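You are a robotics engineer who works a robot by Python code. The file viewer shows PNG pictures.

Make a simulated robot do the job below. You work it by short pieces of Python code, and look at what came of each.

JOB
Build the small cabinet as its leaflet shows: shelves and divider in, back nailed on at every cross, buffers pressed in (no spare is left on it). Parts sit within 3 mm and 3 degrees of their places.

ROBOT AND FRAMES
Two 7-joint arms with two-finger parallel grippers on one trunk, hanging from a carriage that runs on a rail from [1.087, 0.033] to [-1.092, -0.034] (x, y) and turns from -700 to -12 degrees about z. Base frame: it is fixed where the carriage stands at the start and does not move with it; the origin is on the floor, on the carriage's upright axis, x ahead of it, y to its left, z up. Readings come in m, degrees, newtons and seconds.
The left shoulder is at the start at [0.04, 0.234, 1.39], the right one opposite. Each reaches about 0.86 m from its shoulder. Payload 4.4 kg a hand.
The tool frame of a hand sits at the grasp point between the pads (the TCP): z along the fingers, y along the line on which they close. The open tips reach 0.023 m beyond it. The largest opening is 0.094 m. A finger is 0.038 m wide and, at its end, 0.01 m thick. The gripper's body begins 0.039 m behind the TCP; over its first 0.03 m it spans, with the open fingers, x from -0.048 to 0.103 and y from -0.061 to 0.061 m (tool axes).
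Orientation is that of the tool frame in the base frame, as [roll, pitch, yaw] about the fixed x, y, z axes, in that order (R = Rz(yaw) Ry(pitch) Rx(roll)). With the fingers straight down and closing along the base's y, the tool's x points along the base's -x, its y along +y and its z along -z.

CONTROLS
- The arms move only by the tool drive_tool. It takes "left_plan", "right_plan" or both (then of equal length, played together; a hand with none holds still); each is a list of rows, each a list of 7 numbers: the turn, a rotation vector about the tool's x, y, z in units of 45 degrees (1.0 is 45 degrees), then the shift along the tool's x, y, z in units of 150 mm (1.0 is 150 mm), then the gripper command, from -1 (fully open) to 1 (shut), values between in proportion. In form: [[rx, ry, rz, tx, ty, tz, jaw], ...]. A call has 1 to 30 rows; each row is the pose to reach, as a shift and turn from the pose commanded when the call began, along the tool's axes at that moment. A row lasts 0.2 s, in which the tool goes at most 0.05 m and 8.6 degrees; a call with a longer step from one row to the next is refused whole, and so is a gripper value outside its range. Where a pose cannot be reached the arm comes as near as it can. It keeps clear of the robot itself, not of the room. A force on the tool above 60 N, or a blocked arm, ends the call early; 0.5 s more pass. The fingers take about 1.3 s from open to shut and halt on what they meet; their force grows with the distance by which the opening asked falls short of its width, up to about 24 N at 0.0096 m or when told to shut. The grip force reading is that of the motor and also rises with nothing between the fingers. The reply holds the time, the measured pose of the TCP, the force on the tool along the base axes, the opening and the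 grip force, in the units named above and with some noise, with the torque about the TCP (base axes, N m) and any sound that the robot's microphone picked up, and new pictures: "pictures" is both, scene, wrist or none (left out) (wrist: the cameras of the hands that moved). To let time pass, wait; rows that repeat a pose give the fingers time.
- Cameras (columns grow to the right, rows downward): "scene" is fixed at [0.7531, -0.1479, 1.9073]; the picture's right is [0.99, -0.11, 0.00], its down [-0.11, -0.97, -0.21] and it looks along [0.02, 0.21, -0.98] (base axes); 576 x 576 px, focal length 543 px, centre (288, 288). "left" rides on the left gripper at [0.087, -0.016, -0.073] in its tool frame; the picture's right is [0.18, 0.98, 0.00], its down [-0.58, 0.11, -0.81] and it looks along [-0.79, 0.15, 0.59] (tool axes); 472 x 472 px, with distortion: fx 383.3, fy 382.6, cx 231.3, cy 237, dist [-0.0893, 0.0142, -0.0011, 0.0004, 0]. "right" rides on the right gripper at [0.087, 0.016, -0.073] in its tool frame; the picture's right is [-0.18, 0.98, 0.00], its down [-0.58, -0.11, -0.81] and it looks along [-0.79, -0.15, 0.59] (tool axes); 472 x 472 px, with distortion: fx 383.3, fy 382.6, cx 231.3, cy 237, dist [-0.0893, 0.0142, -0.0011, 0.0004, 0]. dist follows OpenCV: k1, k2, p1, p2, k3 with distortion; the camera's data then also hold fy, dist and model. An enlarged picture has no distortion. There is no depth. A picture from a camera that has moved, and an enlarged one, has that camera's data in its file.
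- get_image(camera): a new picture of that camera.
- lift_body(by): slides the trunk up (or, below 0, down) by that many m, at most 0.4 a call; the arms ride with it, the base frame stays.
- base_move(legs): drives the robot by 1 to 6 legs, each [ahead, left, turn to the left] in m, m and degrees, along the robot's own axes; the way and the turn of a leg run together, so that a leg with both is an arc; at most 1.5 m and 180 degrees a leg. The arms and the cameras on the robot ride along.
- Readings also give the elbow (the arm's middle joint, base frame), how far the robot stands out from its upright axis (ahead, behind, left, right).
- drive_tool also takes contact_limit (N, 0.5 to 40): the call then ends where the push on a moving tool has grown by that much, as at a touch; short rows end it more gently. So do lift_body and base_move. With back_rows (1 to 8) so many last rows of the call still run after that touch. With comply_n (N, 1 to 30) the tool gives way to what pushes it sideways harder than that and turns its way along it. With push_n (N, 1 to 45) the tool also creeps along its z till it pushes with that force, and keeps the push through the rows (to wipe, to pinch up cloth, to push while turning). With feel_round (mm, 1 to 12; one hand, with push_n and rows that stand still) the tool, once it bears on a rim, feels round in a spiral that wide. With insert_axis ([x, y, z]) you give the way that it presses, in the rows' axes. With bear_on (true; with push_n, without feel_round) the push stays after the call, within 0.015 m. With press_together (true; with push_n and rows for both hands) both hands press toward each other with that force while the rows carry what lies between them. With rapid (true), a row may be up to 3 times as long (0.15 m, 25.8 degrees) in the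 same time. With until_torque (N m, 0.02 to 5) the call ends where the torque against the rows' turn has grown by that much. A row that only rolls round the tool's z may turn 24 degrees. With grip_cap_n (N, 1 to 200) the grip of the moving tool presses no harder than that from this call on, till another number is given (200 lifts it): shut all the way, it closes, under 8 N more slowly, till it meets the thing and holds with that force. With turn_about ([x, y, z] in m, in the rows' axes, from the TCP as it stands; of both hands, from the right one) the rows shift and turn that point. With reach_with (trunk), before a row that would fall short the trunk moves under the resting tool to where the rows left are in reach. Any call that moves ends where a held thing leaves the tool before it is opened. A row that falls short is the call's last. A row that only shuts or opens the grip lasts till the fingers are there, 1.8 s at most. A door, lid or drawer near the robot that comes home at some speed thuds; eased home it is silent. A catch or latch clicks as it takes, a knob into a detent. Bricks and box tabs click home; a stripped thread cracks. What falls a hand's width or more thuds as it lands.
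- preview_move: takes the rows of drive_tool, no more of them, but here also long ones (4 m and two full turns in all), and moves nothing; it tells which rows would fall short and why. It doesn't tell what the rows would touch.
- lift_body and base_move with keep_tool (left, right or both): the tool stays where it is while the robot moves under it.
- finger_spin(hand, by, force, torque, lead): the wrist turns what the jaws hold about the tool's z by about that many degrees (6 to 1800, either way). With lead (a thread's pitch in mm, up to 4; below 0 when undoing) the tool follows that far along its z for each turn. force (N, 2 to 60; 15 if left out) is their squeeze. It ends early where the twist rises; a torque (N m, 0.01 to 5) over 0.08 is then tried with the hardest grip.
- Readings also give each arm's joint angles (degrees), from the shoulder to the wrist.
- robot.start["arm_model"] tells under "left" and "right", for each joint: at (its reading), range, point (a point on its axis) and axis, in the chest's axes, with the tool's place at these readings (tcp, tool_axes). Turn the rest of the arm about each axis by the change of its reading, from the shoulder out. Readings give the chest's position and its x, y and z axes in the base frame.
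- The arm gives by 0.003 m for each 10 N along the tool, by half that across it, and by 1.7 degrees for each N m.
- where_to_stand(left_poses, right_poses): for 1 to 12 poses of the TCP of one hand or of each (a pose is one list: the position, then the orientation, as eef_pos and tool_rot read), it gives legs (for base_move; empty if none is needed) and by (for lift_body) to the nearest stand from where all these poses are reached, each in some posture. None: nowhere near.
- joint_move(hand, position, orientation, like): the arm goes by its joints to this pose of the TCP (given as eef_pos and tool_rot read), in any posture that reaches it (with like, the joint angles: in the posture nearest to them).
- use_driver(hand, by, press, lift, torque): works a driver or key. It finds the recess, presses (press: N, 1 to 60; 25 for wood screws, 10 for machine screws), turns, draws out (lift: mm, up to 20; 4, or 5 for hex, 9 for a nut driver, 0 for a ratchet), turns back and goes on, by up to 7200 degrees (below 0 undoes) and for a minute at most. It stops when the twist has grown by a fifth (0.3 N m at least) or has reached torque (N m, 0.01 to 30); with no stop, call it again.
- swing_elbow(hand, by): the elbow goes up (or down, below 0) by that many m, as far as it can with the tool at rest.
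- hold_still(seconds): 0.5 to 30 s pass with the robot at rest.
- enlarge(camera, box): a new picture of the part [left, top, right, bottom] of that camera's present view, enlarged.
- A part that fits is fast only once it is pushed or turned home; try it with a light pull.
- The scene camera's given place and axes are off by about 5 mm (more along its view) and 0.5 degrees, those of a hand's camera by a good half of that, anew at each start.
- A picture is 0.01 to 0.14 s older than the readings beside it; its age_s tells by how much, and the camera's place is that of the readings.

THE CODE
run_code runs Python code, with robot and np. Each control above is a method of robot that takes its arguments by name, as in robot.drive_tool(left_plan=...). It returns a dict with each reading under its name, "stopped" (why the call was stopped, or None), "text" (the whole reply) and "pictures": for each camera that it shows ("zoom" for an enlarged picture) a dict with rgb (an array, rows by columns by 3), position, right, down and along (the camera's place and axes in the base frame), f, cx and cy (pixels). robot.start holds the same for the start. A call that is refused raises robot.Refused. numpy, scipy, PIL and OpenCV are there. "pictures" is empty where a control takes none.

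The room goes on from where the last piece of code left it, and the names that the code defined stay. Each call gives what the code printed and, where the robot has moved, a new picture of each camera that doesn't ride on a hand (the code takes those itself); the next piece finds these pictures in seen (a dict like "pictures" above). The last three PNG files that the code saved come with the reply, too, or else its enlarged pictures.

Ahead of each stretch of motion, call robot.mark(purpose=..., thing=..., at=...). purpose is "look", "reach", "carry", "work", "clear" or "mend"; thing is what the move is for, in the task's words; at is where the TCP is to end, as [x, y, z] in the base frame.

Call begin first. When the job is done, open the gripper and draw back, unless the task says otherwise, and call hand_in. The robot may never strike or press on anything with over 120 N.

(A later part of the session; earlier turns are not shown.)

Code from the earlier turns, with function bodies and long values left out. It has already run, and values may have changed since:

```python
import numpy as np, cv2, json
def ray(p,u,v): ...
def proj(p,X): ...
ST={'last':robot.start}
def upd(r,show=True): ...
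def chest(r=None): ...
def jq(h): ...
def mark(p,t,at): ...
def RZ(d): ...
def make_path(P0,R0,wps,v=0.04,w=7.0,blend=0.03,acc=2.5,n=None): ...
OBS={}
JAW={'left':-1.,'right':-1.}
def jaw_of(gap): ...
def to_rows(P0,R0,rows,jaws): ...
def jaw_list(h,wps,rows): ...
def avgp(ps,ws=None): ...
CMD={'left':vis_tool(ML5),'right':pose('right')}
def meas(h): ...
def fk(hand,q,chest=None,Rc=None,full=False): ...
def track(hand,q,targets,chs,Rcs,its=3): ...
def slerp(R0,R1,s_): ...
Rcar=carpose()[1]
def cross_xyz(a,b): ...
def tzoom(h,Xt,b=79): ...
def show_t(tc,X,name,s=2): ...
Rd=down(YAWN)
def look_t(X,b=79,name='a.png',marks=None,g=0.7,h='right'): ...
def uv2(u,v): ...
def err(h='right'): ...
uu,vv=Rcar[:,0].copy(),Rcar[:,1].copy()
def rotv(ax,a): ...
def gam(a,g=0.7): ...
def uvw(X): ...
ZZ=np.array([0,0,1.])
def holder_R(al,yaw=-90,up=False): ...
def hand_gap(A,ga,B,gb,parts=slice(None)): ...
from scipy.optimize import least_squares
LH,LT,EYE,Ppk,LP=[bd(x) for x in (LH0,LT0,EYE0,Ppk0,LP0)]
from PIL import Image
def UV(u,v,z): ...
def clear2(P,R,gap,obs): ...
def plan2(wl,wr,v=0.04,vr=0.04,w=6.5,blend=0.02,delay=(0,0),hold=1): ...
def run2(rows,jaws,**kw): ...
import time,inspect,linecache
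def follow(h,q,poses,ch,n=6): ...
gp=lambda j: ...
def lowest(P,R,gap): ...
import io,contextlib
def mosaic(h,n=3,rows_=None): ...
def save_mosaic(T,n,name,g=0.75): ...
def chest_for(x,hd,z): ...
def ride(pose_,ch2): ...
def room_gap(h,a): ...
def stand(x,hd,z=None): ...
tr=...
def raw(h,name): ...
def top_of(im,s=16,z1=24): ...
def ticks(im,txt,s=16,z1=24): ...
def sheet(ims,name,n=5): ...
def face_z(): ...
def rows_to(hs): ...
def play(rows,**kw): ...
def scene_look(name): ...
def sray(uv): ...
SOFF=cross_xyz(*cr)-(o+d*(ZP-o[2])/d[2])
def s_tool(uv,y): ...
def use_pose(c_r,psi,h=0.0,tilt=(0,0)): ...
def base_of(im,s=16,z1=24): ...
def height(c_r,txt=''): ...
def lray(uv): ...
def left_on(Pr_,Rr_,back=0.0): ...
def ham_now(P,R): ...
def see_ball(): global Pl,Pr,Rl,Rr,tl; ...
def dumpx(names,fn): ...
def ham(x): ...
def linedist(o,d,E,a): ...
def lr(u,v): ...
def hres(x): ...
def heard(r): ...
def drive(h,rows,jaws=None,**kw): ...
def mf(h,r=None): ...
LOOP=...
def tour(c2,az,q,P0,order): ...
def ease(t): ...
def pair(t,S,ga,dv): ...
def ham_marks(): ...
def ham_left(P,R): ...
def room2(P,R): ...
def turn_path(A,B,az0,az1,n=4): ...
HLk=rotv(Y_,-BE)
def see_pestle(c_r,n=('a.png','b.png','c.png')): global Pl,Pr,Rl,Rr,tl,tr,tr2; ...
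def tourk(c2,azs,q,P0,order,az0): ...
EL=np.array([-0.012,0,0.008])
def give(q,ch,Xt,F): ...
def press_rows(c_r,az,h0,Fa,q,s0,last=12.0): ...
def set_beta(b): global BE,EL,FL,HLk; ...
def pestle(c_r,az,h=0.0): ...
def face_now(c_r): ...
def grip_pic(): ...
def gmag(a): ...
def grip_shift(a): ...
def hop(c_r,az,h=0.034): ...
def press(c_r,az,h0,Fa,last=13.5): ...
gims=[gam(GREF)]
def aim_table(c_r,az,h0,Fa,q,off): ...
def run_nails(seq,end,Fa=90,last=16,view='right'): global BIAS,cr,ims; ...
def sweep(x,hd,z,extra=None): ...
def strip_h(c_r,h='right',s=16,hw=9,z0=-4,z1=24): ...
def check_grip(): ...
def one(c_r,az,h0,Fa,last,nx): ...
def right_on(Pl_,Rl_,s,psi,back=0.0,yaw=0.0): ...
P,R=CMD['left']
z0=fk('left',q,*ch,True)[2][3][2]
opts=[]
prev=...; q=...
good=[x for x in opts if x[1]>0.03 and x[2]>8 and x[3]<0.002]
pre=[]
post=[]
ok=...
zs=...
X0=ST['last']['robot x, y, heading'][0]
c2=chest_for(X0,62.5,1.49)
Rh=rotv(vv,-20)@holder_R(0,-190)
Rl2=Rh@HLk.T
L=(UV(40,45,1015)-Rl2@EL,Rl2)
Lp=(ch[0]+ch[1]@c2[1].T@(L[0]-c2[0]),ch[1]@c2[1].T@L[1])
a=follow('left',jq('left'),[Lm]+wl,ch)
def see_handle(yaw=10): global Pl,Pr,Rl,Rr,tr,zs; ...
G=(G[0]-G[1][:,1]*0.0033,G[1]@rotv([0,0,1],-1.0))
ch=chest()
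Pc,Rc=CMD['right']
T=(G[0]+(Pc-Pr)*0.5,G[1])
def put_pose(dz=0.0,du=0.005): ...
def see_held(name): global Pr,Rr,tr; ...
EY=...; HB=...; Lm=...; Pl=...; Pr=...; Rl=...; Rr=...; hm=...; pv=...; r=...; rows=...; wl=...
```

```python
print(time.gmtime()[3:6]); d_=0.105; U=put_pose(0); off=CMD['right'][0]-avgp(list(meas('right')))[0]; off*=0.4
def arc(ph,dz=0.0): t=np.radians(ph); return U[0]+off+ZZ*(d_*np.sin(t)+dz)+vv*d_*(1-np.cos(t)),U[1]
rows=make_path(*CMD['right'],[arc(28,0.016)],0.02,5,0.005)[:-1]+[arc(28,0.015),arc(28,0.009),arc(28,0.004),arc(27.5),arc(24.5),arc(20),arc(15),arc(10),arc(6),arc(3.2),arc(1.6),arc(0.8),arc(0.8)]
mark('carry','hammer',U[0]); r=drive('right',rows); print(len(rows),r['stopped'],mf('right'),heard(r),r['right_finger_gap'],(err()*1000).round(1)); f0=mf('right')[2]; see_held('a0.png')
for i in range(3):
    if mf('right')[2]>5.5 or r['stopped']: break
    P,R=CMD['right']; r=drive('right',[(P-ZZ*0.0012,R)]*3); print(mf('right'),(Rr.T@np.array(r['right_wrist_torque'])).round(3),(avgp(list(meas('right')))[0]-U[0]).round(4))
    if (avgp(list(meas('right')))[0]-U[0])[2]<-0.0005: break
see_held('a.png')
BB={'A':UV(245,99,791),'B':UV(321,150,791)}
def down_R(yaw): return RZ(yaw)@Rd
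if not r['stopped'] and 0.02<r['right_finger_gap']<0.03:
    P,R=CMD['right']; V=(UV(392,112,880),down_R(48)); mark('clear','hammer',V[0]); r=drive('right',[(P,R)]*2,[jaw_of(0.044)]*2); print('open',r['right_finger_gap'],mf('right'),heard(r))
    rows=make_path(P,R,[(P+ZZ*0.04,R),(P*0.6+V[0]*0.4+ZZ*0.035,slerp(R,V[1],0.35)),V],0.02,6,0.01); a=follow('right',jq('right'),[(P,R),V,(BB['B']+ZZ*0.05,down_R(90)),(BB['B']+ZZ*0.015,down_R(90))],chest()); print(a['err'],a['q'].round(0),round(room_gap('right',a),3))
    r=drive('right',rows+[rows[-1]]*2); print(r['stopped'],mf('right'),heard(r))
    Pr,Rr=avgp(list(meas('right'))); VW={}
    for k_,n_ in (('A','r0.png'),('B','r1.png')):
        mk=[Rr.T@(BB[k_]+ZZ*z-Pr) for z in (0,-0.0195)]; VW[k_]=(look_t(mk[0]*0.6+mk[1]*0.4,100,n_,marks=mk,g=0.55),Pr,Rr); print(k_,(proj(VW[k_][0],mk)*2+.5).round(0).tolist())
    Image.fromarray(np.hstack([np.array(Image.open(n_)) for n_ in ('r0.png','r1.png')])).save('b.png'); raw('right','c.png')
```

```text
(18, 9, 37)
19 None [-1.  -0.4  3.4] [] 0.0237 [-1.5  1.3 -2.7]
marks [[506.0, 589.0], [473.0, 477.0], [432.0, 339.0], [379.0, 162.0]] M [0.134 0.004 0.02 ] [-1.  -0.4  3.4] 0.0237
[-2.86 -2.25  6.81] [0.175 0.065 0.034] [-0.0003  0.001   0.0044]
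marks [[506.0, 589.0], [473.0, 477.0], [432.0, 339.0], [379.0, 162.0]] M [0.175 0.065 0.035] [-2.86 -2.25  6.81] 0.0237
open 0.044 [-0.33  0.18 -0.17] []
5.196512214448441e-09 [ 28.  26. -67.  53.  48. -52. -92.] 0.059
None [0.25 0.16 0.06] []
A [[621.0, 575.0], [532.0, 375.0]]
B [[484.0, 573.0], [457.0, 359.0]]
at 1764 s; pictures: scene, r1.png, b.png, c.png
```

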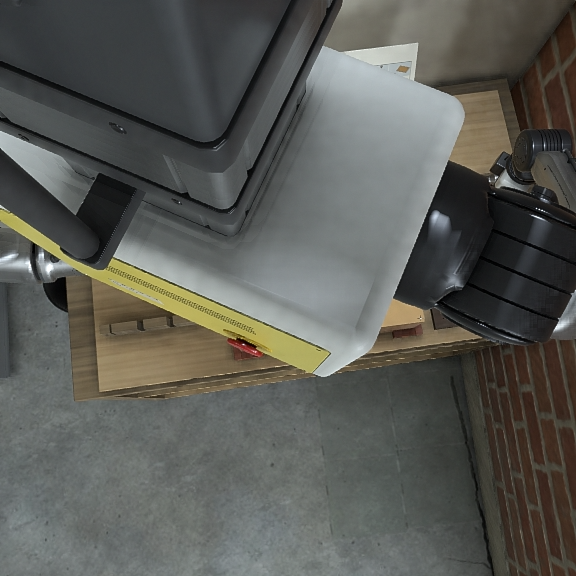

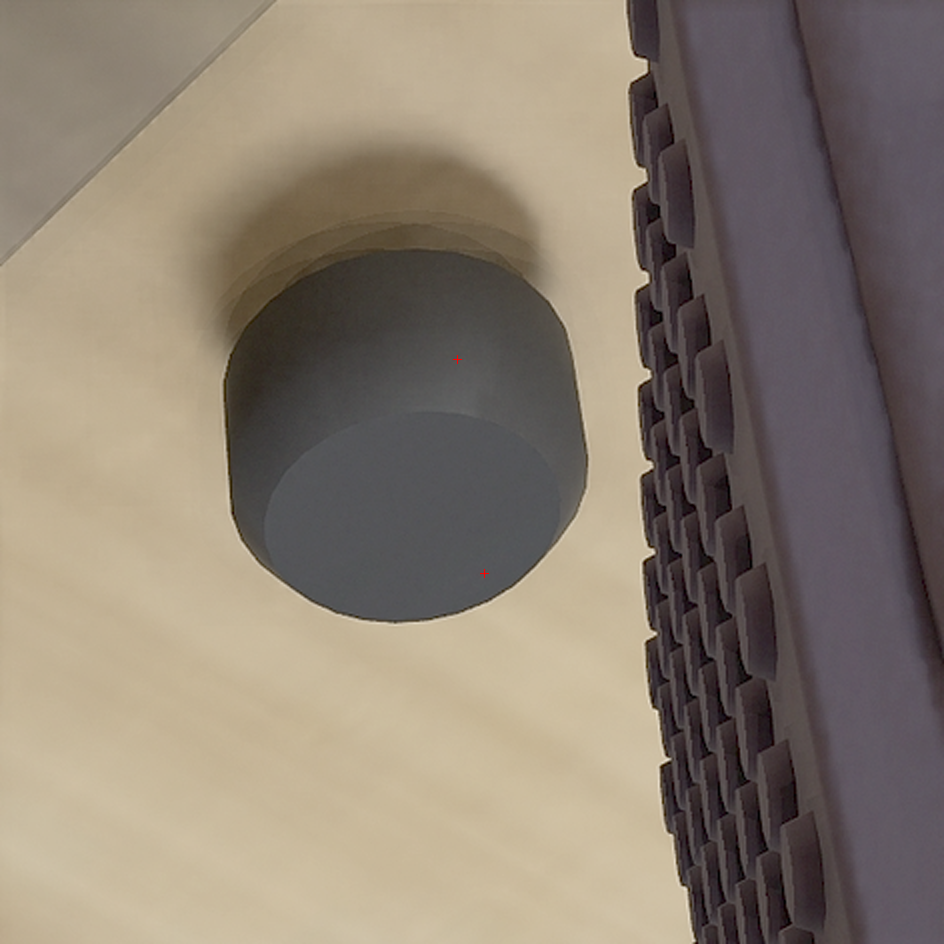

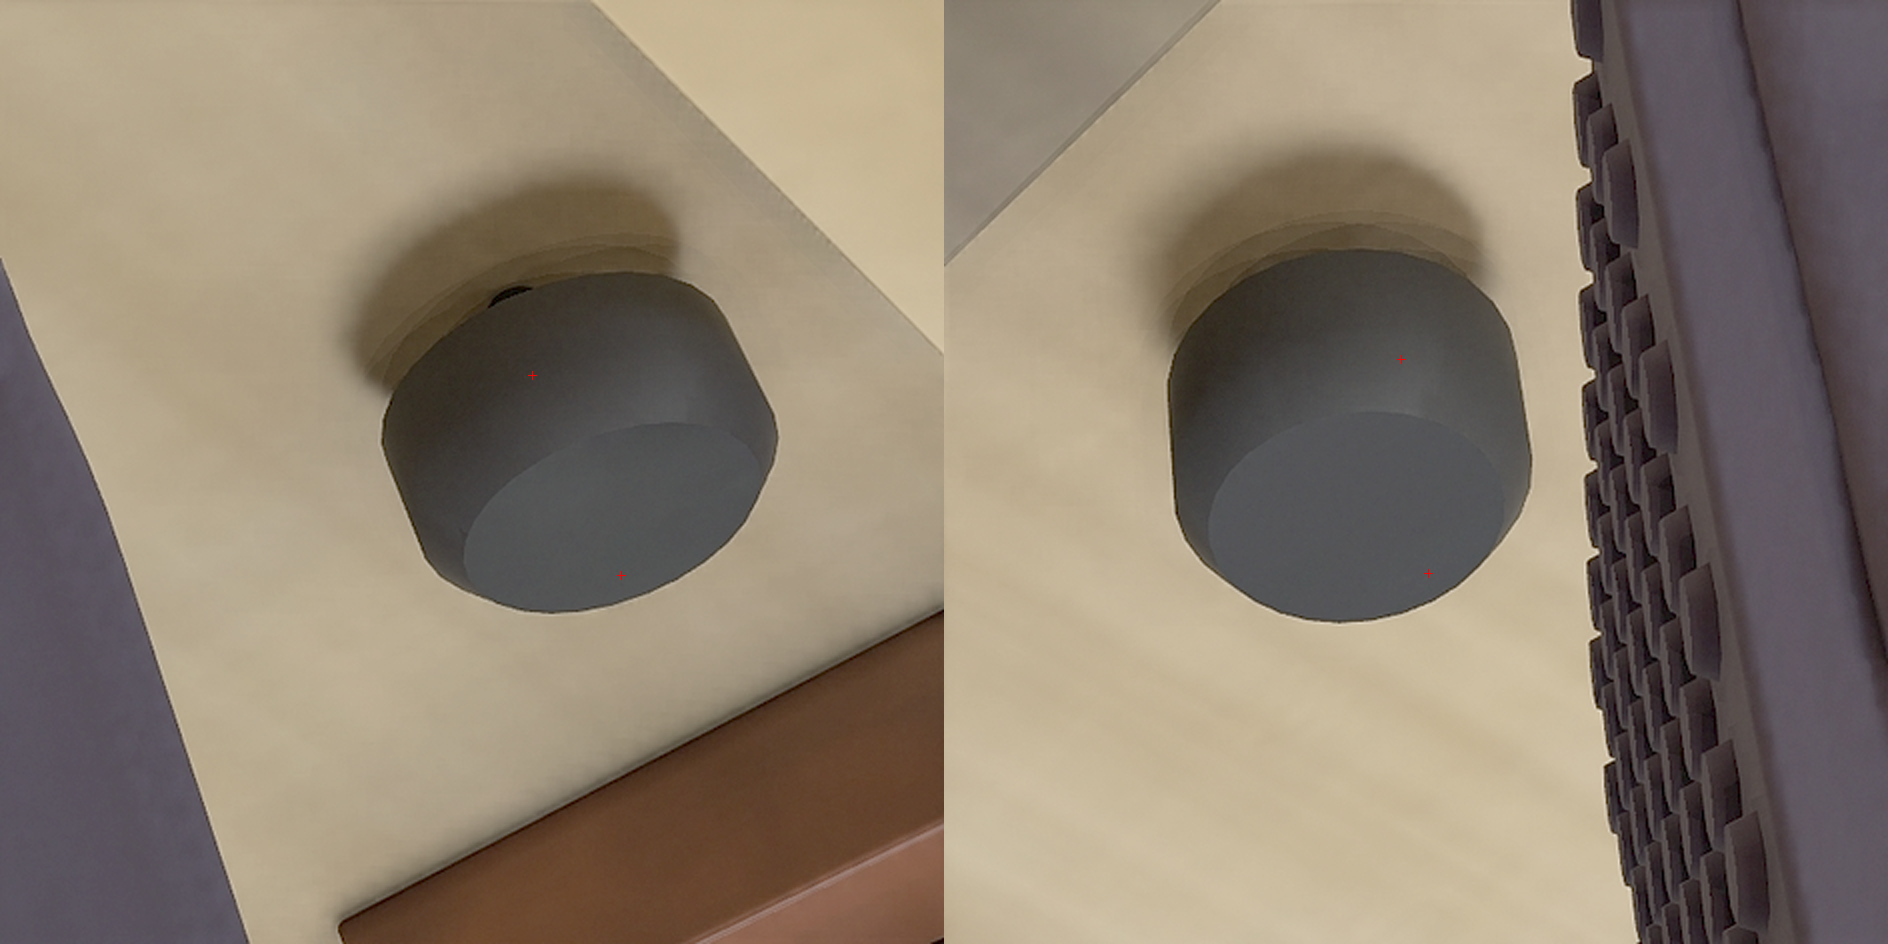

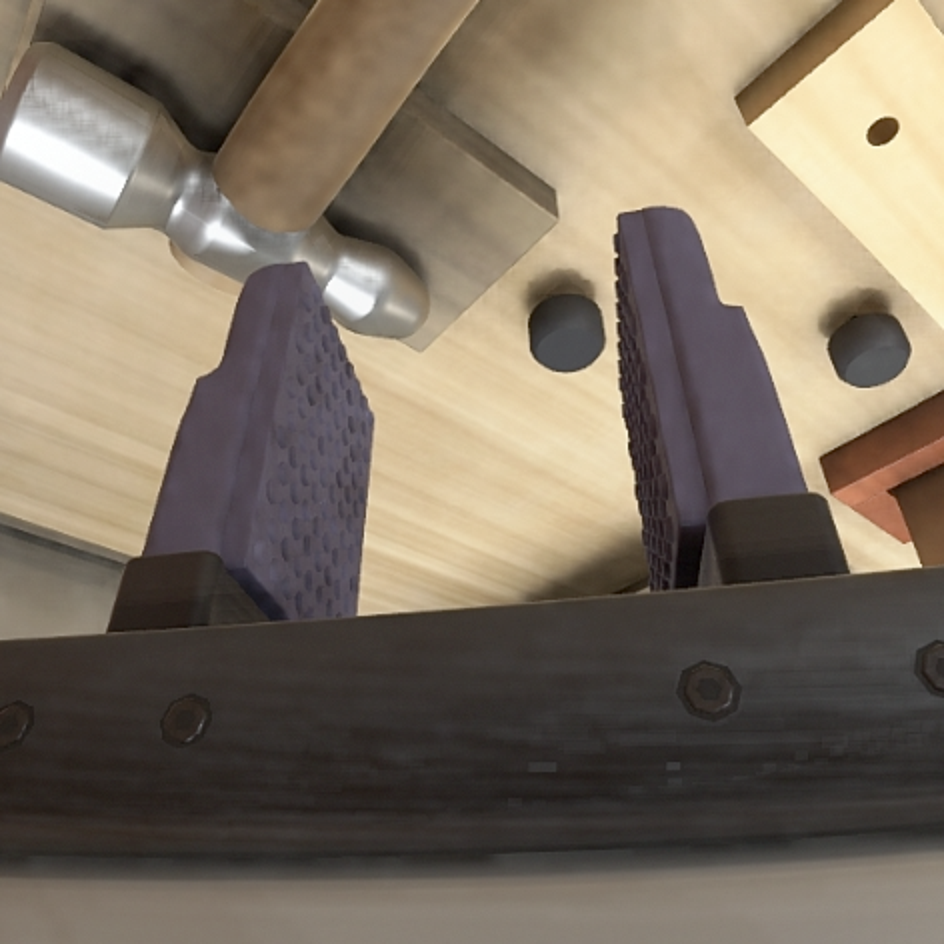

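```python
print(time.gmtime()[3:6]); ZB=0.7715; ps=robot.get_image(camera='scene')['pictures']['scene']; AN=np.linspace(0,2*np.pi,48,endpoint=False); CI=np.c_[np.cos(AN),np.sin(AN),0*AN]
def outline(t,uv0):
    im=cv2.GaussianBlur(t['rgb0'],(0,0),0.8).astype(int); mx=im.max(2); pu=(im[...,2]>im[...,1]+5)&(im[...,0]>im[...,1]+1); g0=np.median(mx[int(uv0[1])-6:int(uv0[1])+7,int(uv0[0])-6:int(uv0[0])+7])
    m=((mx<g0*1.35+6)&(im[...,0]<im[...,2]+5)&~pu).astype(np.uint8); m=cv2.morphologyEx(m,cv2.MORPH_CLOSE,np.ones((3,3))); m=cv2.morphologyEx(m,cv2.MORPH_OPEN,cv2.getStructuringElement(cv2.MORPH_ELLIPSE,(15,15)))
    n,lab=cv2.connectedComponents(m); k=lab[int(uv0[1]),int(uv0[0])]
    if k==0: return None
    c=max(cv2.findContours((lab==k).astype(np.uint8),cv2.RETR_EXTERNAL,cv2.CHAIN_APPROX_NONE)[0],key=len)[:,0]
    wood=cv2.dilate(((im[...,0]>im[...,2]+10)|(mx>g0*2.2)&~pu).astype(np.uint8),np.ones((7,7)))>0; c=c[wood[c[:,1],c[:,0]]&(c.min(1)>2)&(c.max(1)<469)]
    return c[::3].astype(float)
def buf_pts(X,S): return np.vstack([X+CI*S[2],X+CI*S[2]+ZZ*S[0],X+CI*S[3]+ZZ*S[1]])
def hull_d(uv,c):
    H=cv2.convexHull(uv.astype(np.float32),returnPoints=False)[:,0]; p=uv[H]; e=np.roll(p,-1,0)-p; n=np.c_[e[:,1],-e[:,0]]/np.linalg.norm(e,axis=1)[:,None]; n*=np.sign(((p-p.mean(0))*n).sum(1))[:,None]
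    return (c@n.T-(p*n).sum(1)).max(1)+0.5
TOP={'A':(612.5,517),'B':(413,516.5)}; SC={'A':(194,489),'B':(408,290)}; OL={k:outline(VW[k][0],uv2(*TOP[k])) for k in 'AB'}; print({k:len(v) for k,v in OL.items()})
def bres(x):
    x=x*0.001; S=x[5:9]; out=[]
    for k,xy in (('A',x[0:2]),('B',x[2:4])):
        t,P,R=VW[k]; X=UV(xy[0]*1000,xy[1]*1000,0)+ZZ*(ZB+x[4]); out+=list(hull_d(proj(t,(buf_pts(X,S)-P)@R),OL[k])*0.3)
        out+=list((proj(t,[(X+ZZ*S[1]-P)@R])[0]-uv2(*TOP[k]))*2)
        o,d=ray(ps,400+SC[k][0]/7.2-.5,150+SC[k][1]/7.2-.5); out+=list(((o+d*(X[2]+S[1]-o[2])/d[2]+SOFF-X)[:2])*1000/2.5)
        if k=='A':
            o,d=ray(t,*uv2(510,287)); o=P+R@o; d=R@d; f=o+d*(ZB-o[2])/d[2]; hd=d[:2]/np.linalg.norm(d[:2]); out+=[((X-f)[:2]@hd-0.0029)*1000*2]
    return np.array(out)
s=least_squares(bres,[245,99,321,150,8,11,14,10.7,8.6],loss='soft_l1'); x=s.x; print('fit uA vA uB vB pin cyl head R r',x.round(2),'rms',np.sqrt((s.fun**2).mean()).round(2)); BS=x[5:9]*0.001; PIN=x[4]*0.001
BB={'A':UV(x[0],x[1],0)+ZZ*(ZB+PIN),'B':UV(x[2],x[3],0)+ZZ*(ZB+PIN)}
def see_buf(X,name='a.png',b=150,free_z=False):
    global Pr,Rr,tr
    Pr,Rr=avgp(list(meas('right'))); tr=tzoom('right',Rr.T@(X+ZZ*BS[1]*0.5-Pr),b); tr['rgb0']=tr['rgb']; c=outline(tr,proj(tr,[Rr.T@(X+ZZ*BS[1]*0.55-Pr)])[0]); im=cv2.resize(gam(tr['rgb'],0.55),None,fx=2,fy=2,interpolation=cv2.INTER_CUBIC); q=9
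    if c is not None and len(c)>30:
        f=lambda d: np.r_[hull_d(proj(tr,(buf_pts(X+d*0.001,BS)-Pr)@Rr),c),d[2]*(1 if free_z else 30)]; s=least_squares(f,np.zeros(3),loss='soft_l1',diff_step=None,x_scale=1.0); X=X+s.x*0.001; q=float(np.median(np.abs(s.fun)))
        for p in c: cv2.circle(im,(int(p[0]*2+1),int(p[1]*2+1)),1,(0,255,0),-1)
        print('buffer moved',s.x.round(2),'fit px',round(q,2),len(c),'in tool',(Rr.T@(X-Pr)*1000).round(2))
    for p in proj(tr,(buf_pts(X,BS)[::2]-Pr)@Rr): cv2.circle(im,(int(p[0]*2+1),int(p[1]*2+1)),1,(255,0,0),-1)
    Image.fromarray(im).save(name); return X,q
GB=np.array([0.006,0,0.023+0.0035])   # the head's underside in the tool
def grip_pose(X,yaw,h=0.0): R=down_R(yaw); return X+ZZ*h-R@GB,R
if 4<x[4]<14 and 9<x[7]<12.5 and 8<x[6]<18:
    P,R=CMD['right']; H=grip_pose(BB['B'],90,BS[1]+0.008); mark('reach','buffer',grip_pose(BB['B'],90)[0]); wr=[(H[0]*0.8+P*0.2+ZZ*0.02,slerp(R,H[1],0.85),jaw_of(0.034)),H]
    rows=make_path(P,R,wr,0.02,6,0.01); jaws=jaw_list('right',wr,rows); hp=np.vstack([EYE+uu*0.005+uu*s_+ZZ*0.015 for s_ in np.linspace(-0.052,0.054,12)]); g=min(clear2(x_[0],x_[1],0.044,{'h':hp})['h'][0] for x_ in rows+[grip_pose(BB['B'],90)]); print('gap to the hammer',g)
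    if g>8:
        r=drive('right',rows+[rows[-1]]*2,jaws+[jaws[-1]]*2); print(r['stopped'],r['right_finger_gap'],jq('right')); X,q=see_buf(BB['B'],'a.png')
        if q<1.5 and np.linalg.norm(X-BB['B'])<0.005:
            BB['B']=X; Pc,Rc=CMD['right']; T=grip_pose(X,90); e=Pr-Pc; d=T[0]-Pc-e*0.6; Re=T[1]@Rr.T@Rc
            r=drive('right',[(Pc+d*[a,a,b],slerp(Rc,Re,a)) for a,b in ((0.7,0.15),(1,0.5),(1,0.85),(1,1),(1,1),(1,1))]); print(r['stopped'],mf('right')); X,q=see_buf(BB['B'],'b.png',180); print('wanted',GB*1000); raw('right','c.png')
```

```text
(18, 11, 26)
{'A': 65, 'B': 74}
fit uA vA uB vB pin cyl head R r [251.22  96.35 328.26 148.96   8.32  10.13  11.53  10.27   6.14] rms 0.67
gap to the hammer 19.9
None 0.0338 [ 27.2  28.9 -65.7  59.2  46.5 -55.1 -89.7]
buffer moved [-1.07 -0.68 -0.  ] fit px 0.98 32 in tool [ 6.46  1.33 45.62]
None [ 0.05  0.35 -0.32]
wanted [ 6.   0.  26.5]
at 1768 s; pictures: scene, a.png, b.png, c.png
```

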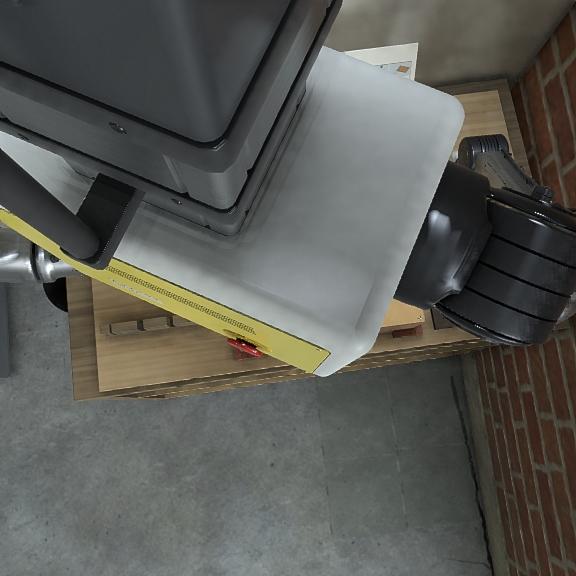

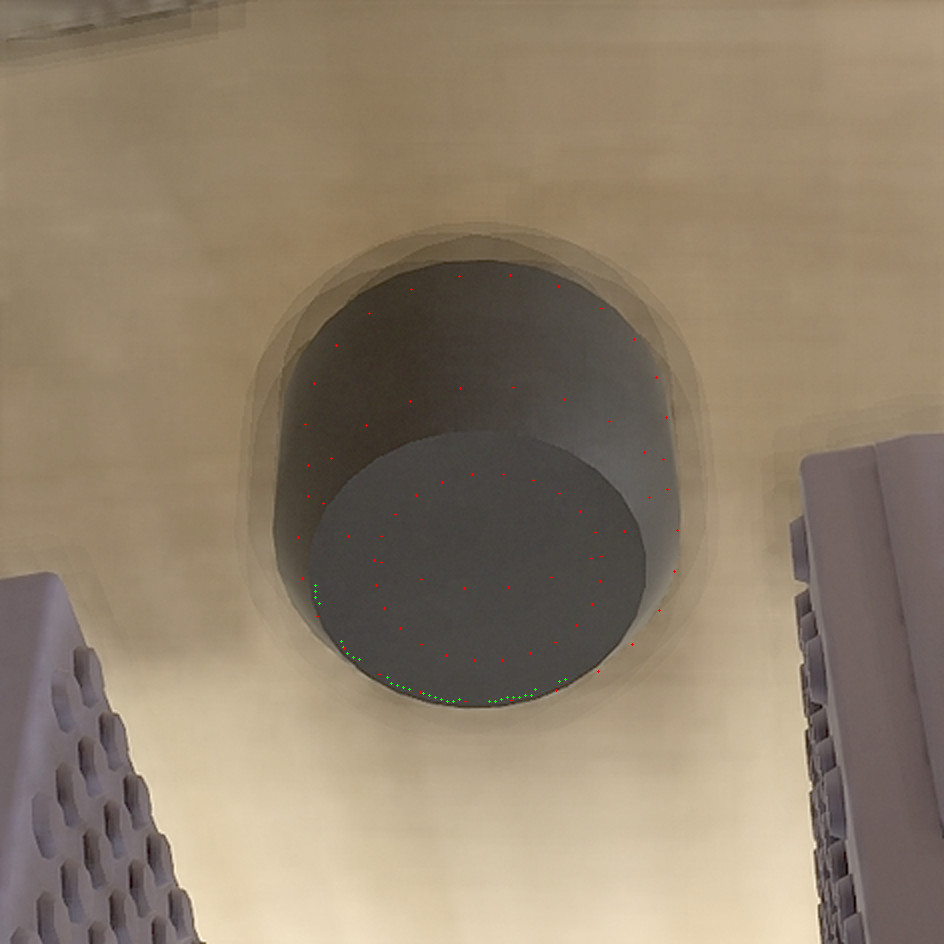

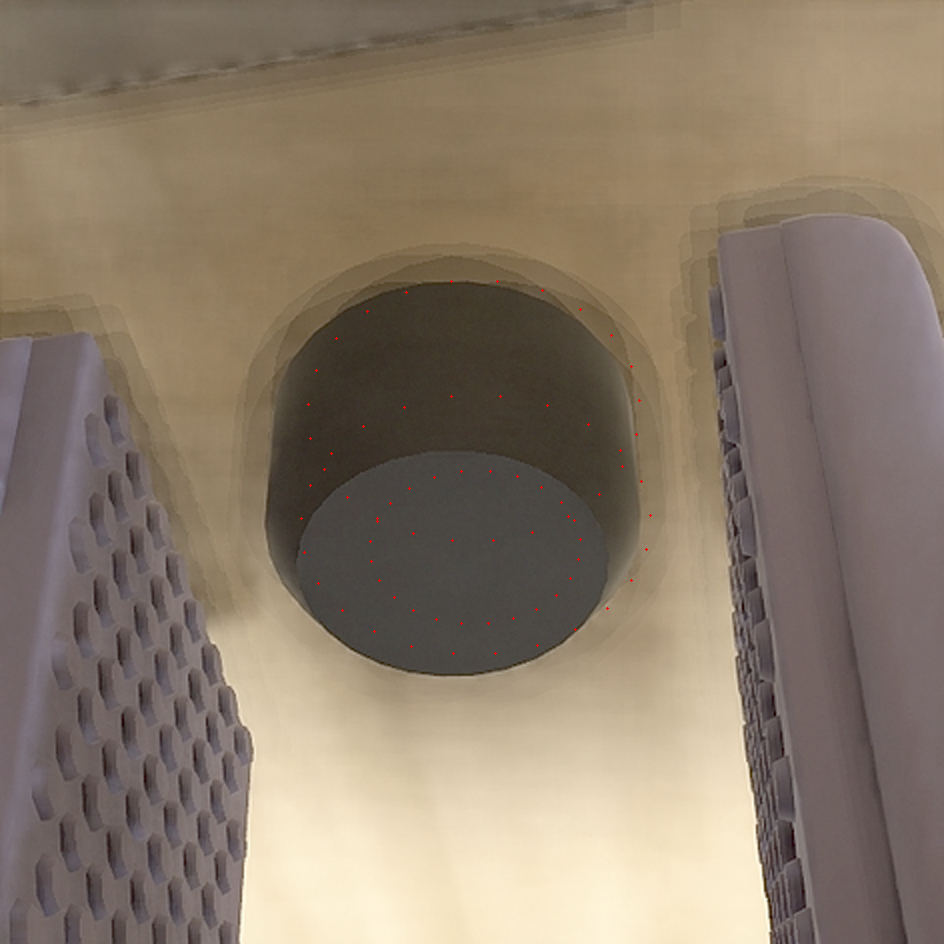

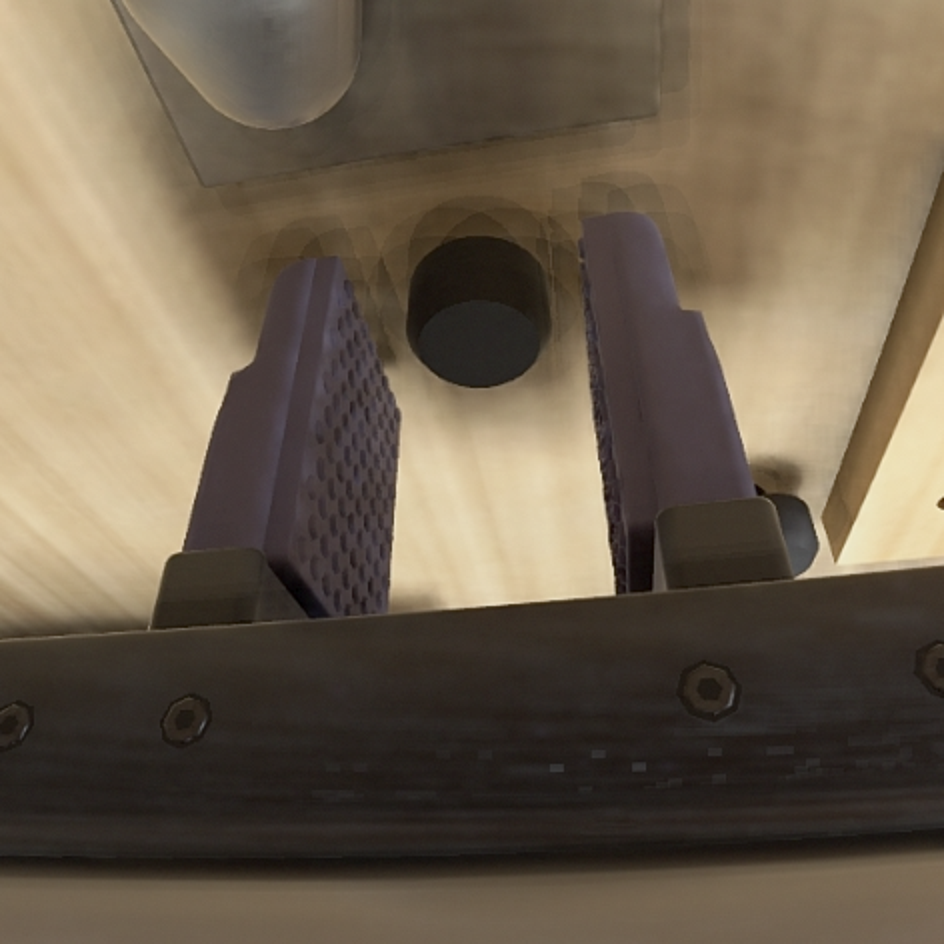

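```python
print(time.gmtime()[3:6]); VN=(tr,Pr,Rr)
def px2(t,X): return proj(t,X)*2+.5
def box_res(t,Xt,Rt,r,bb): p=px2(t,Xt+(CI*r)@Rt); return [p[:,0].min()-bb[0],p[:,0].max()-bb[1],p[:,1].min()-bb[2],p[:,1].max()-bb[3]]
OBSV=[('A',VW['A'],(464,761,422,612),[(610,272),(530,288),(440,340),(690,283),(382,438),(426,562),(778,432),(718,312)]),('B',VW['B'],(265,561,411,622),[(410,248),(224,385),(232,515),(571,345),(587,470)]),('B',VN,(298,608,451,675),[(455,281),(273,430),(266,520),(633,410),(640,510)])]
def bres(x):
    x=x*0.001; S=x[5:9]; out=[]
    for k,(t,P,R),bb,sil in OBSV:
        xy=x[0:2] if k=='A' else x[2:4]; X=UV(xy[0]*1000,xy[1]*1000,0)+ZZ*(ZB+x[4]); P=P+(x[9:12] if t is VN[0] else 0)
        out+=list((hull_d(px2(t,(buf_pts(X,S)-P)@R),np.array(sil,float))-0.5)/2)+list(np.array(box_res(t,(X+ZZ*S[1]-P)@R,R,S[3],bb))/2)
        if k=='A': o,d=ray(t,*uv2(510,287)); o=P+R@o; d=R@d; f=o+d*(ZB-o[2])/d[2]; hd=d[:2]/np.linalg.norm(d[:2]); out+=[((X-f)[:2]@hd-0.0029)*1000/0.8]
    return np.r_[out,x[9:12]/0.0005,(S[2]-0.011)/0.0004]
s=least_squares(bres,[251,96,327,149,8,10,14,11,9,0,0,0]); x=s.x; print('fit uA vA uB vB pin cyl head R r',x.round(2),'rms',np.sqrt((s.fun**2).mean()).round(2)); BS=x[5:9]*0.001; PIN=x[4]*0.001
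BB={'A':UV(x[0],x[1],0)+ZZ*(ZB+PIN),'B':UV(x[2],x[3],0)+ZZ*(ZB+PIN)}; Xt=Rr.T@(BB['B']-Pr-x[9:12]*0.001); print('underside in tool',(Xt*1000).round(2))
def buf_view(Xt,name,b=180,extra=None):
    global tr
    tr=tzoom('right',Xt+[0,0,-0.003],b); tr['rgb0']=tr['rgb']; im=cv2.resize(gam(tr['rgb'],0.55),None,fx=2,fy=2,interpolation=cv2.INTER_CUBIC)
    for p in px2(tr,np.vstack([Xt+CI[::2]*BS[2],Xt+CI[::2]*BS[3]-[0,0,BS[1]]]+([extra] if extra is not None else []))): cv2.circle(im,(int(p[0]+.5),int(p[1]+.5)),1,(255,0,0),-1)
    Image.fromarray(im).save(name)
def find_hole(hw,h='right',b=79):
    P,R=avgp(list(meas(h))); t=tzoom(h,R.T@(hw-P),b); s_=10; U_,V_=np.meshgrid(np.arange(-8,8,1/s_),np.arange(-8,8,1/s_)); X=hw+(U_.reshape(-1,1)*uu+V_.reshape(-1,1)*vv)*0.001
    p=proj(t,(X-P)@R).reshape(U_.shape+(2,)).astype(np.float32); im=cv2.remap(t['rgb'],p[...,0],p[...,1],cv2.INTER_LINEAR); g=cv2.GaussianBlur(np.log(im[...,0].astype(np.float32)+10),(0,0),1.0)
    gx,gy=cv2.Sobel(g,cv2.CV_32F,1,0),cv2.Sobel(g,cv2.CV_32F,0,1); best=(-9,)
    for r_ in np.arange(26,42,1.0):
        yy,xx=np.mgrid[-45:46,-45:46]; rr=np.hypot(xx,yy)+1e-6; w=np.exp(-(rr-r_)**2/2); w/=w.sum(); m=np.hypot(gx,gy)+1e-6; k=np.minimum(m,0.5)/m
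        c=cv2.filter2D(gx*k,-1,(w*xx/rr).astype(np.float32))+cv2.filter2D(gy*k,-1,(w*yy/rr).astype(np.float32)); v,u=np.unravel_index(c.argmax(),c.shape)
        if c.max()>best[0]: best=(c.max(),u,v,r_)
    q,u,v,r_=best; H=hw+(uu*(u/s_-8)+vv*(v/s_-8))*0.001; im=cv2.resize(gam(im,0.7),None,fx=3,fy=3); cv2.circle(im,(u*3+1,v*3+1),int(r_*3),(255,0,0),1)
    print(h,'hole',uvw(H),'dia',r_/5,'score',round(float(q),2),'in tool',(R.T@(H-P)*1000).round(2)); return H,R.T@(H-P),q,im
HOLE=[cross_xyz(0.125,0.06),cross_xyz(-0.125,-0.06)]
def carry_rows(P,R,H,yaw,h=0.021):
    T=(H+ZZ*h-down_R(yaw)@GB,down_R(yaw)); return T,[(P+ZZ*0.03,R),(np.r_[P[:2]*0.85+T[0][:2]*0.15,0.945],slerp(R,T[1],0.3)),(np.r_[P[:2]*0.15+T[0][:2]*0.85,0.955],slerp(R,T[1],0.95)),T]
if s.cost<40 and abs(Xt[1])<4 and abs(Xt[2]-0.0265)<0.004:
    P,R=CMD['right']; d=np.array([0,Xt[1],Xt[2]-GB[2]]); mark('reach','buffer',P+R@d)
    if np.linalg.norm(d)>0.0007: r=drive('right',[(P+R@d*1.15,R)]*2,[jaw_of(0.028)]*2)
    Pr,Rr=avgp(list(meas('right'))); Xt=Rr.T@(BB['B']-Pr-x[9:12]*0.001); print('now',(Xt*1000).round(2))
    r=drive('right',[CMD['right']]*2,[1.0]*2,grip_cap_n=200); print('shut',r['right_finger_gap'],r['right_grasp_force'],mf('right')); GB=np.array([Xt[0],0,Xt[2]]); buf_view(GB,'a0.png')
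    if 0.017<r['right_finger_gap']<0.024:
        P,R=CMD['right']; ch=chest(); opts=[]
        for yaw in (90,60,30,0):
            T,wr=carry_rows(P,R,HOLE[0],yaw); a=follow('right',jq('right'),[(P,R)]+wr+[(T[0]-ZZ*0.035,T[1])],ch); print(yaw,round(a['err'],4),a['q'].round(0),round(room_gap('right',a),3)); opts.append((yaw,a))
        good=[y_ for y_,a in opts if a['err']<0.002 and a['Q'][:,1].min()>-5 and a['mg']>8 and room_gap('right',a)>0.02]
        if good:
            YW=good[0]; T,wr=carry_rows(P,R,HOLE[0],YW); rows=make_path(P,R,wr,0.028,6,0.015); rows+=[rows[-1]]*2; pv=robot.preview_move(right_plan=to_rows(P,R,rows,[1.0]*len(rows)))['text']; print(pv[:100])
            if pv.startswith('every'):
                mark('carry','buffer',T[0]-ZZ*0.021); r=drive('right',rows); print(r['stopped'],r['right_finger_gap'],mf('right'),heard(r)); H,Ht,q,im=find_hole(HOLE[0]); H2,_,q2,im2=find_hole(HOLE[0],'left'); Image.fromarray(np.hstack([im,im2])).save('c.png')
                buf_view(GB,'a.png',200,Ht+CI[::2]*0.0034); Pl,Rl=avgp(list(meas('left'))); Pr,Rr=avgp(list(meas('right'))); mk=[Rl.T@(X_-Pl) for X_ in (H,Pr+Rr@GB,Pr+Rr@(GB+[0,0,PIN]))]; tl=look_t(mk[2],79,'b.png',marks=mk,h='left',g=0.55); print(px2(tl,mk).round(0).tolist())
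```

```text
(18, 12, 42)
fit uA vA uB vB pin cyl head R r [251.43  96.54 328.23 149.02   8.05   9.31  12.09  10.99   8.99   0.92  -0.52  -1.23] rms 0.71
underside in tool [ 5.54  1.05 25.59]
now [ 5.52 -1.99 26.94]
shut 0.0207 23.6 [ 0.1  -0.21 -0.01]
90 0.0 [ 13.  36. -72. 103.  24. -74. -54.] 0.097
60 0.0 [  8.  34. -65. 103.  22. -76. -29.] 0.101
30 0.0 [  3.  31. -58. 103.  20. -78.  -5.] 0.105
0 0.0 [ -1.  28. -50. 103.  17. -80.  19.] 0.105
every row is in reach
None 0.0207 [-0.02 -0.29  0.3 ] []
right hole [125.2  56.9 885.1] dia 6.2 score 0.2 in tool [ 7.27  2.49 46.18]
left hole [124.8  56.4 885.1] dia 6.0 score 0.43 in tool [-172.58   52.72  198.97]
[[460.0, 346.0], [470.0, 572.0], [479.0, 477.0]]
at 1773 s; pictures: scene, c.png, a.png, b.png
```

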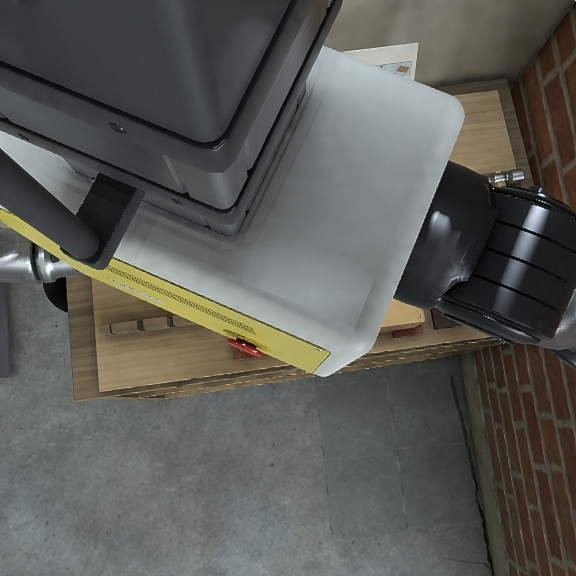

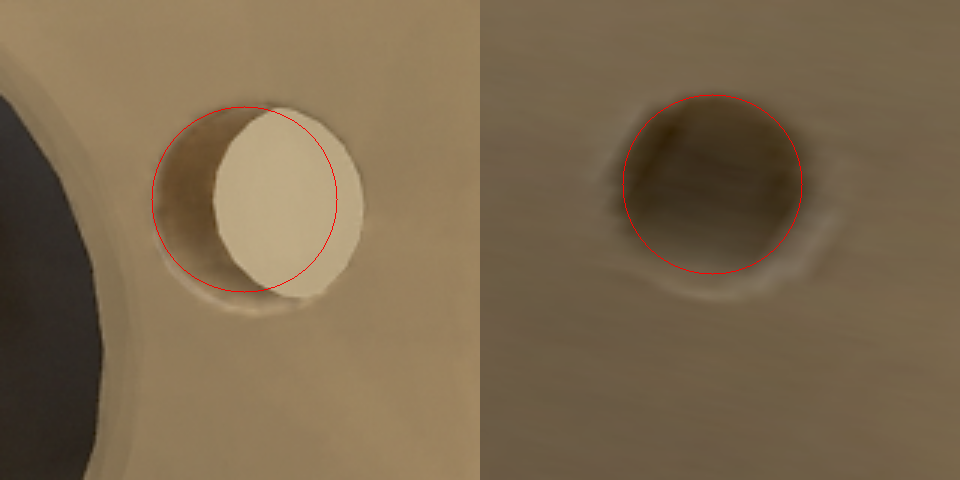

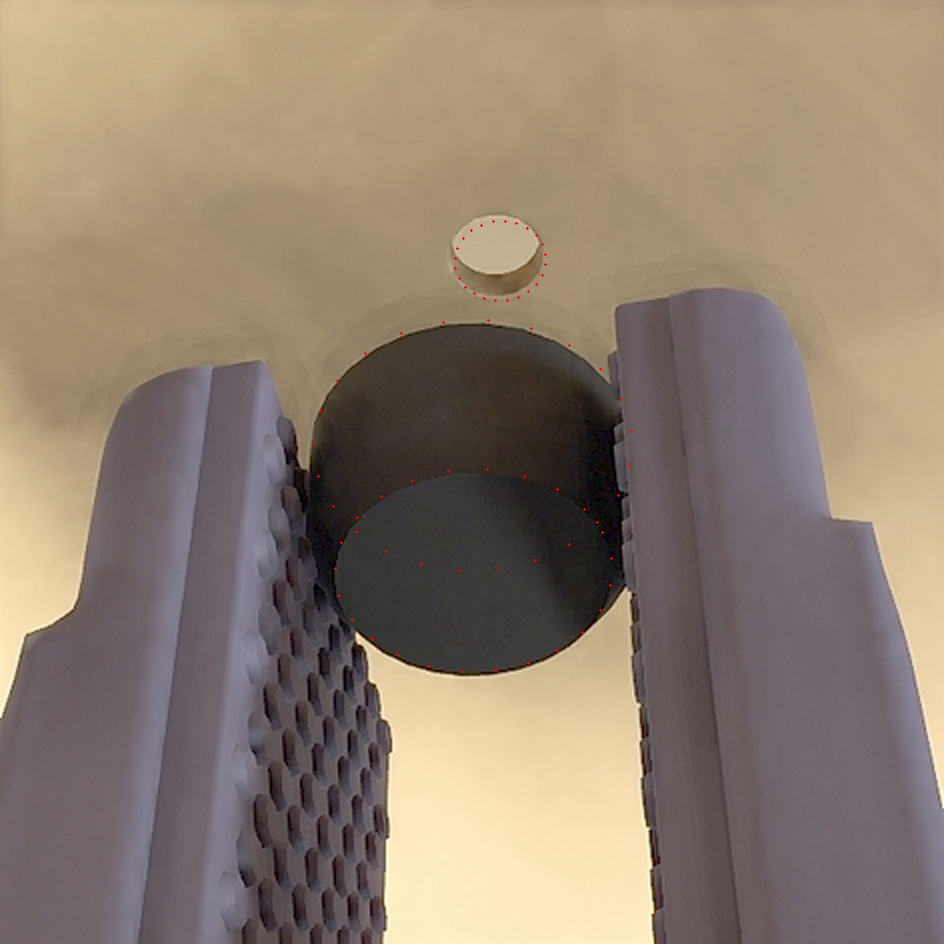

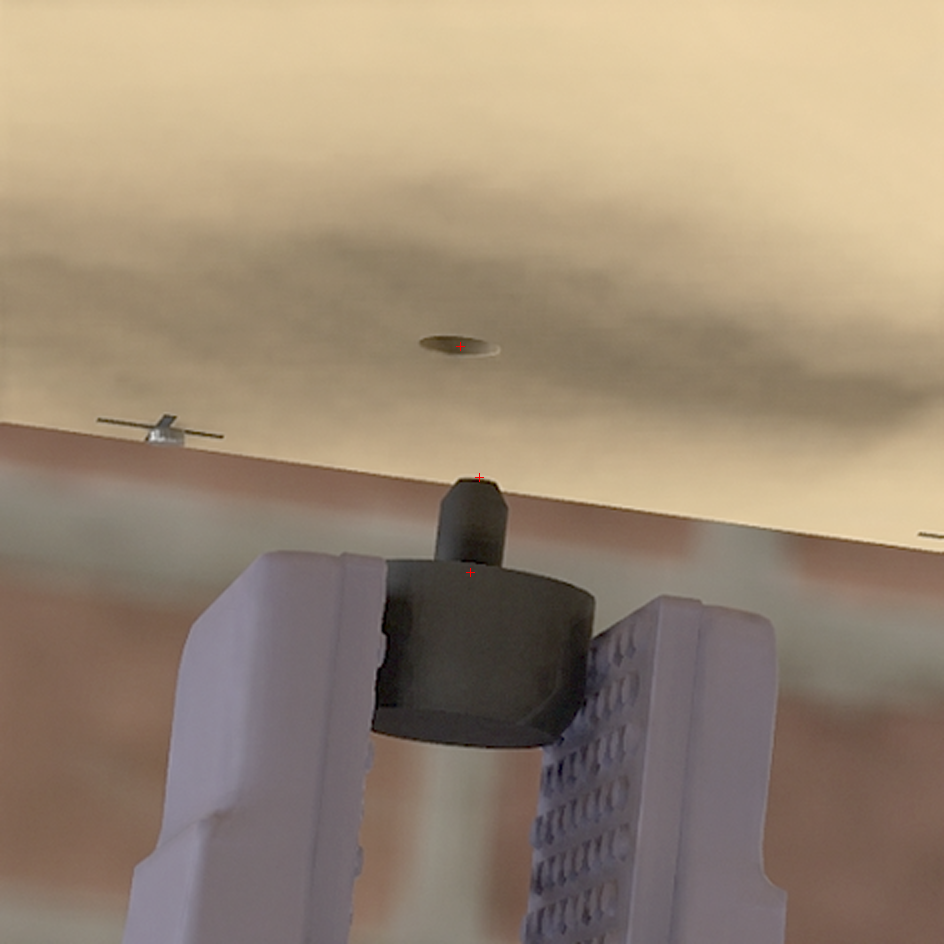

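```python
print(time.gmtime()[3:6]); H=H+uu*0.0005+vv*0.00033; GB=np.array([0.0054,0,0.0268])
def pin_err(H): P,R=avgp(list(meas('right'))); return Rcar.T@(P+R@(GB+[0,0,PIN])-H)*1000
sims=[]
def side(H,txt):
    P,R=avgp(list(meas('left'))); t=tzoom('left',R.T@(H+ZZ*0.006-P),60); sims.append(cv2.putText(np.ascontiguousarray(gam(t['rgb'][::-1,::-1],0.55)),txt,(10,30),0,0.9,(0,255,0),2))
def put_in(H,N=30):
    mark('carry','buffer',H-CMD['right'][1]@GB); e=pin_err(H); P,R=CMD['right']; d=-Rcar@(e-[0,0,2.0])*0.001
    r=drive('right',[(P+d*[a,a,b],R) for a,b in ((0.8,0.2),(1,0.55),(1,0.85),(1,1),(1,1))]); e=pin_err(H); print('over',e.round(2),mf('right')); side(H,'over')
    if np.hypot(*e[:2])>1.2:
        P,R=CMD['right']; r=drive('right',[(P-Rcar@(e*[0.55,0.55,0])*0.001,R)]*2); e=pin_err(H); print('over',e.round(2))
    P,R=CMD['right']; mark('work','buffer',H-R@GB); d=-Rcar@(e*[0.4,0.4,0])*0.001
    r=drive('right',[(P+d-ZZ*z*0.001,R) for z in np.linspace(0,e[2]+PIN*1000+1.5,7)[1:]],contact_limit=9); e=pin_err(H); print('in',e.round(2),r['right_contact_force'],(r['stopped'] or '')[:30],heard(r)); side(H,'in')
    if e[2]>-1.8: return False
    P,R=CMD['right']; r=robot.drive_tool(right_plan=[[0,0,0,0,0,0,1.0]]*8,push_n=N,pictures='none'); upd(r,False); CMD['right']=avgp(list(meas('right'))); e=pin_err(H); print('pushed',e.round(2),r['right_contact_force'],mf('right'),r['right_finger_gap'],r['stopped'],heard(r)); print([l for l in r['text'].split('\n') if 'push' in l][:2]); side(H,'pushed')
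    return True
if put_in(H):
    r=robot.drive_tool(right_plan=[[0,0,0,0,0,0,1.0]]*2,pictures='none'); upd(r,False); f=mf('right'); e0=pin_err(H); print('rest',f,e0.round(2))
    up=(max(f[2],0)*0.35+2.6)*0.001; mark('work','buffer',CMD['right'][0]); r=robot.drive_tool(right_plan=[[0,0,0,0,0,-up*t/0.15,1.0] for t in (0.4,0.8,1,1,1,1)],pictures='none'); upd(r,False); e1=pin_err(H); print('pull',mf('right'),e1.round(2),heard(r)); side(H,'pull'); CMD['right']=avgp(list(meas('right')))
sheet(sims,'b.png',2); buf_view(GB,'a.png',200)
```

```text
(18, 13, 39)
over [ 1.07 -0.53  3.08] [-1.1  0.7 -0.3]
in [0.4  0.09 0.62] [-0.5, 0.1, 0.1] stopped in row 4 (right hand): []
at 1776 s; pictures: scene, b.png, a.png
```

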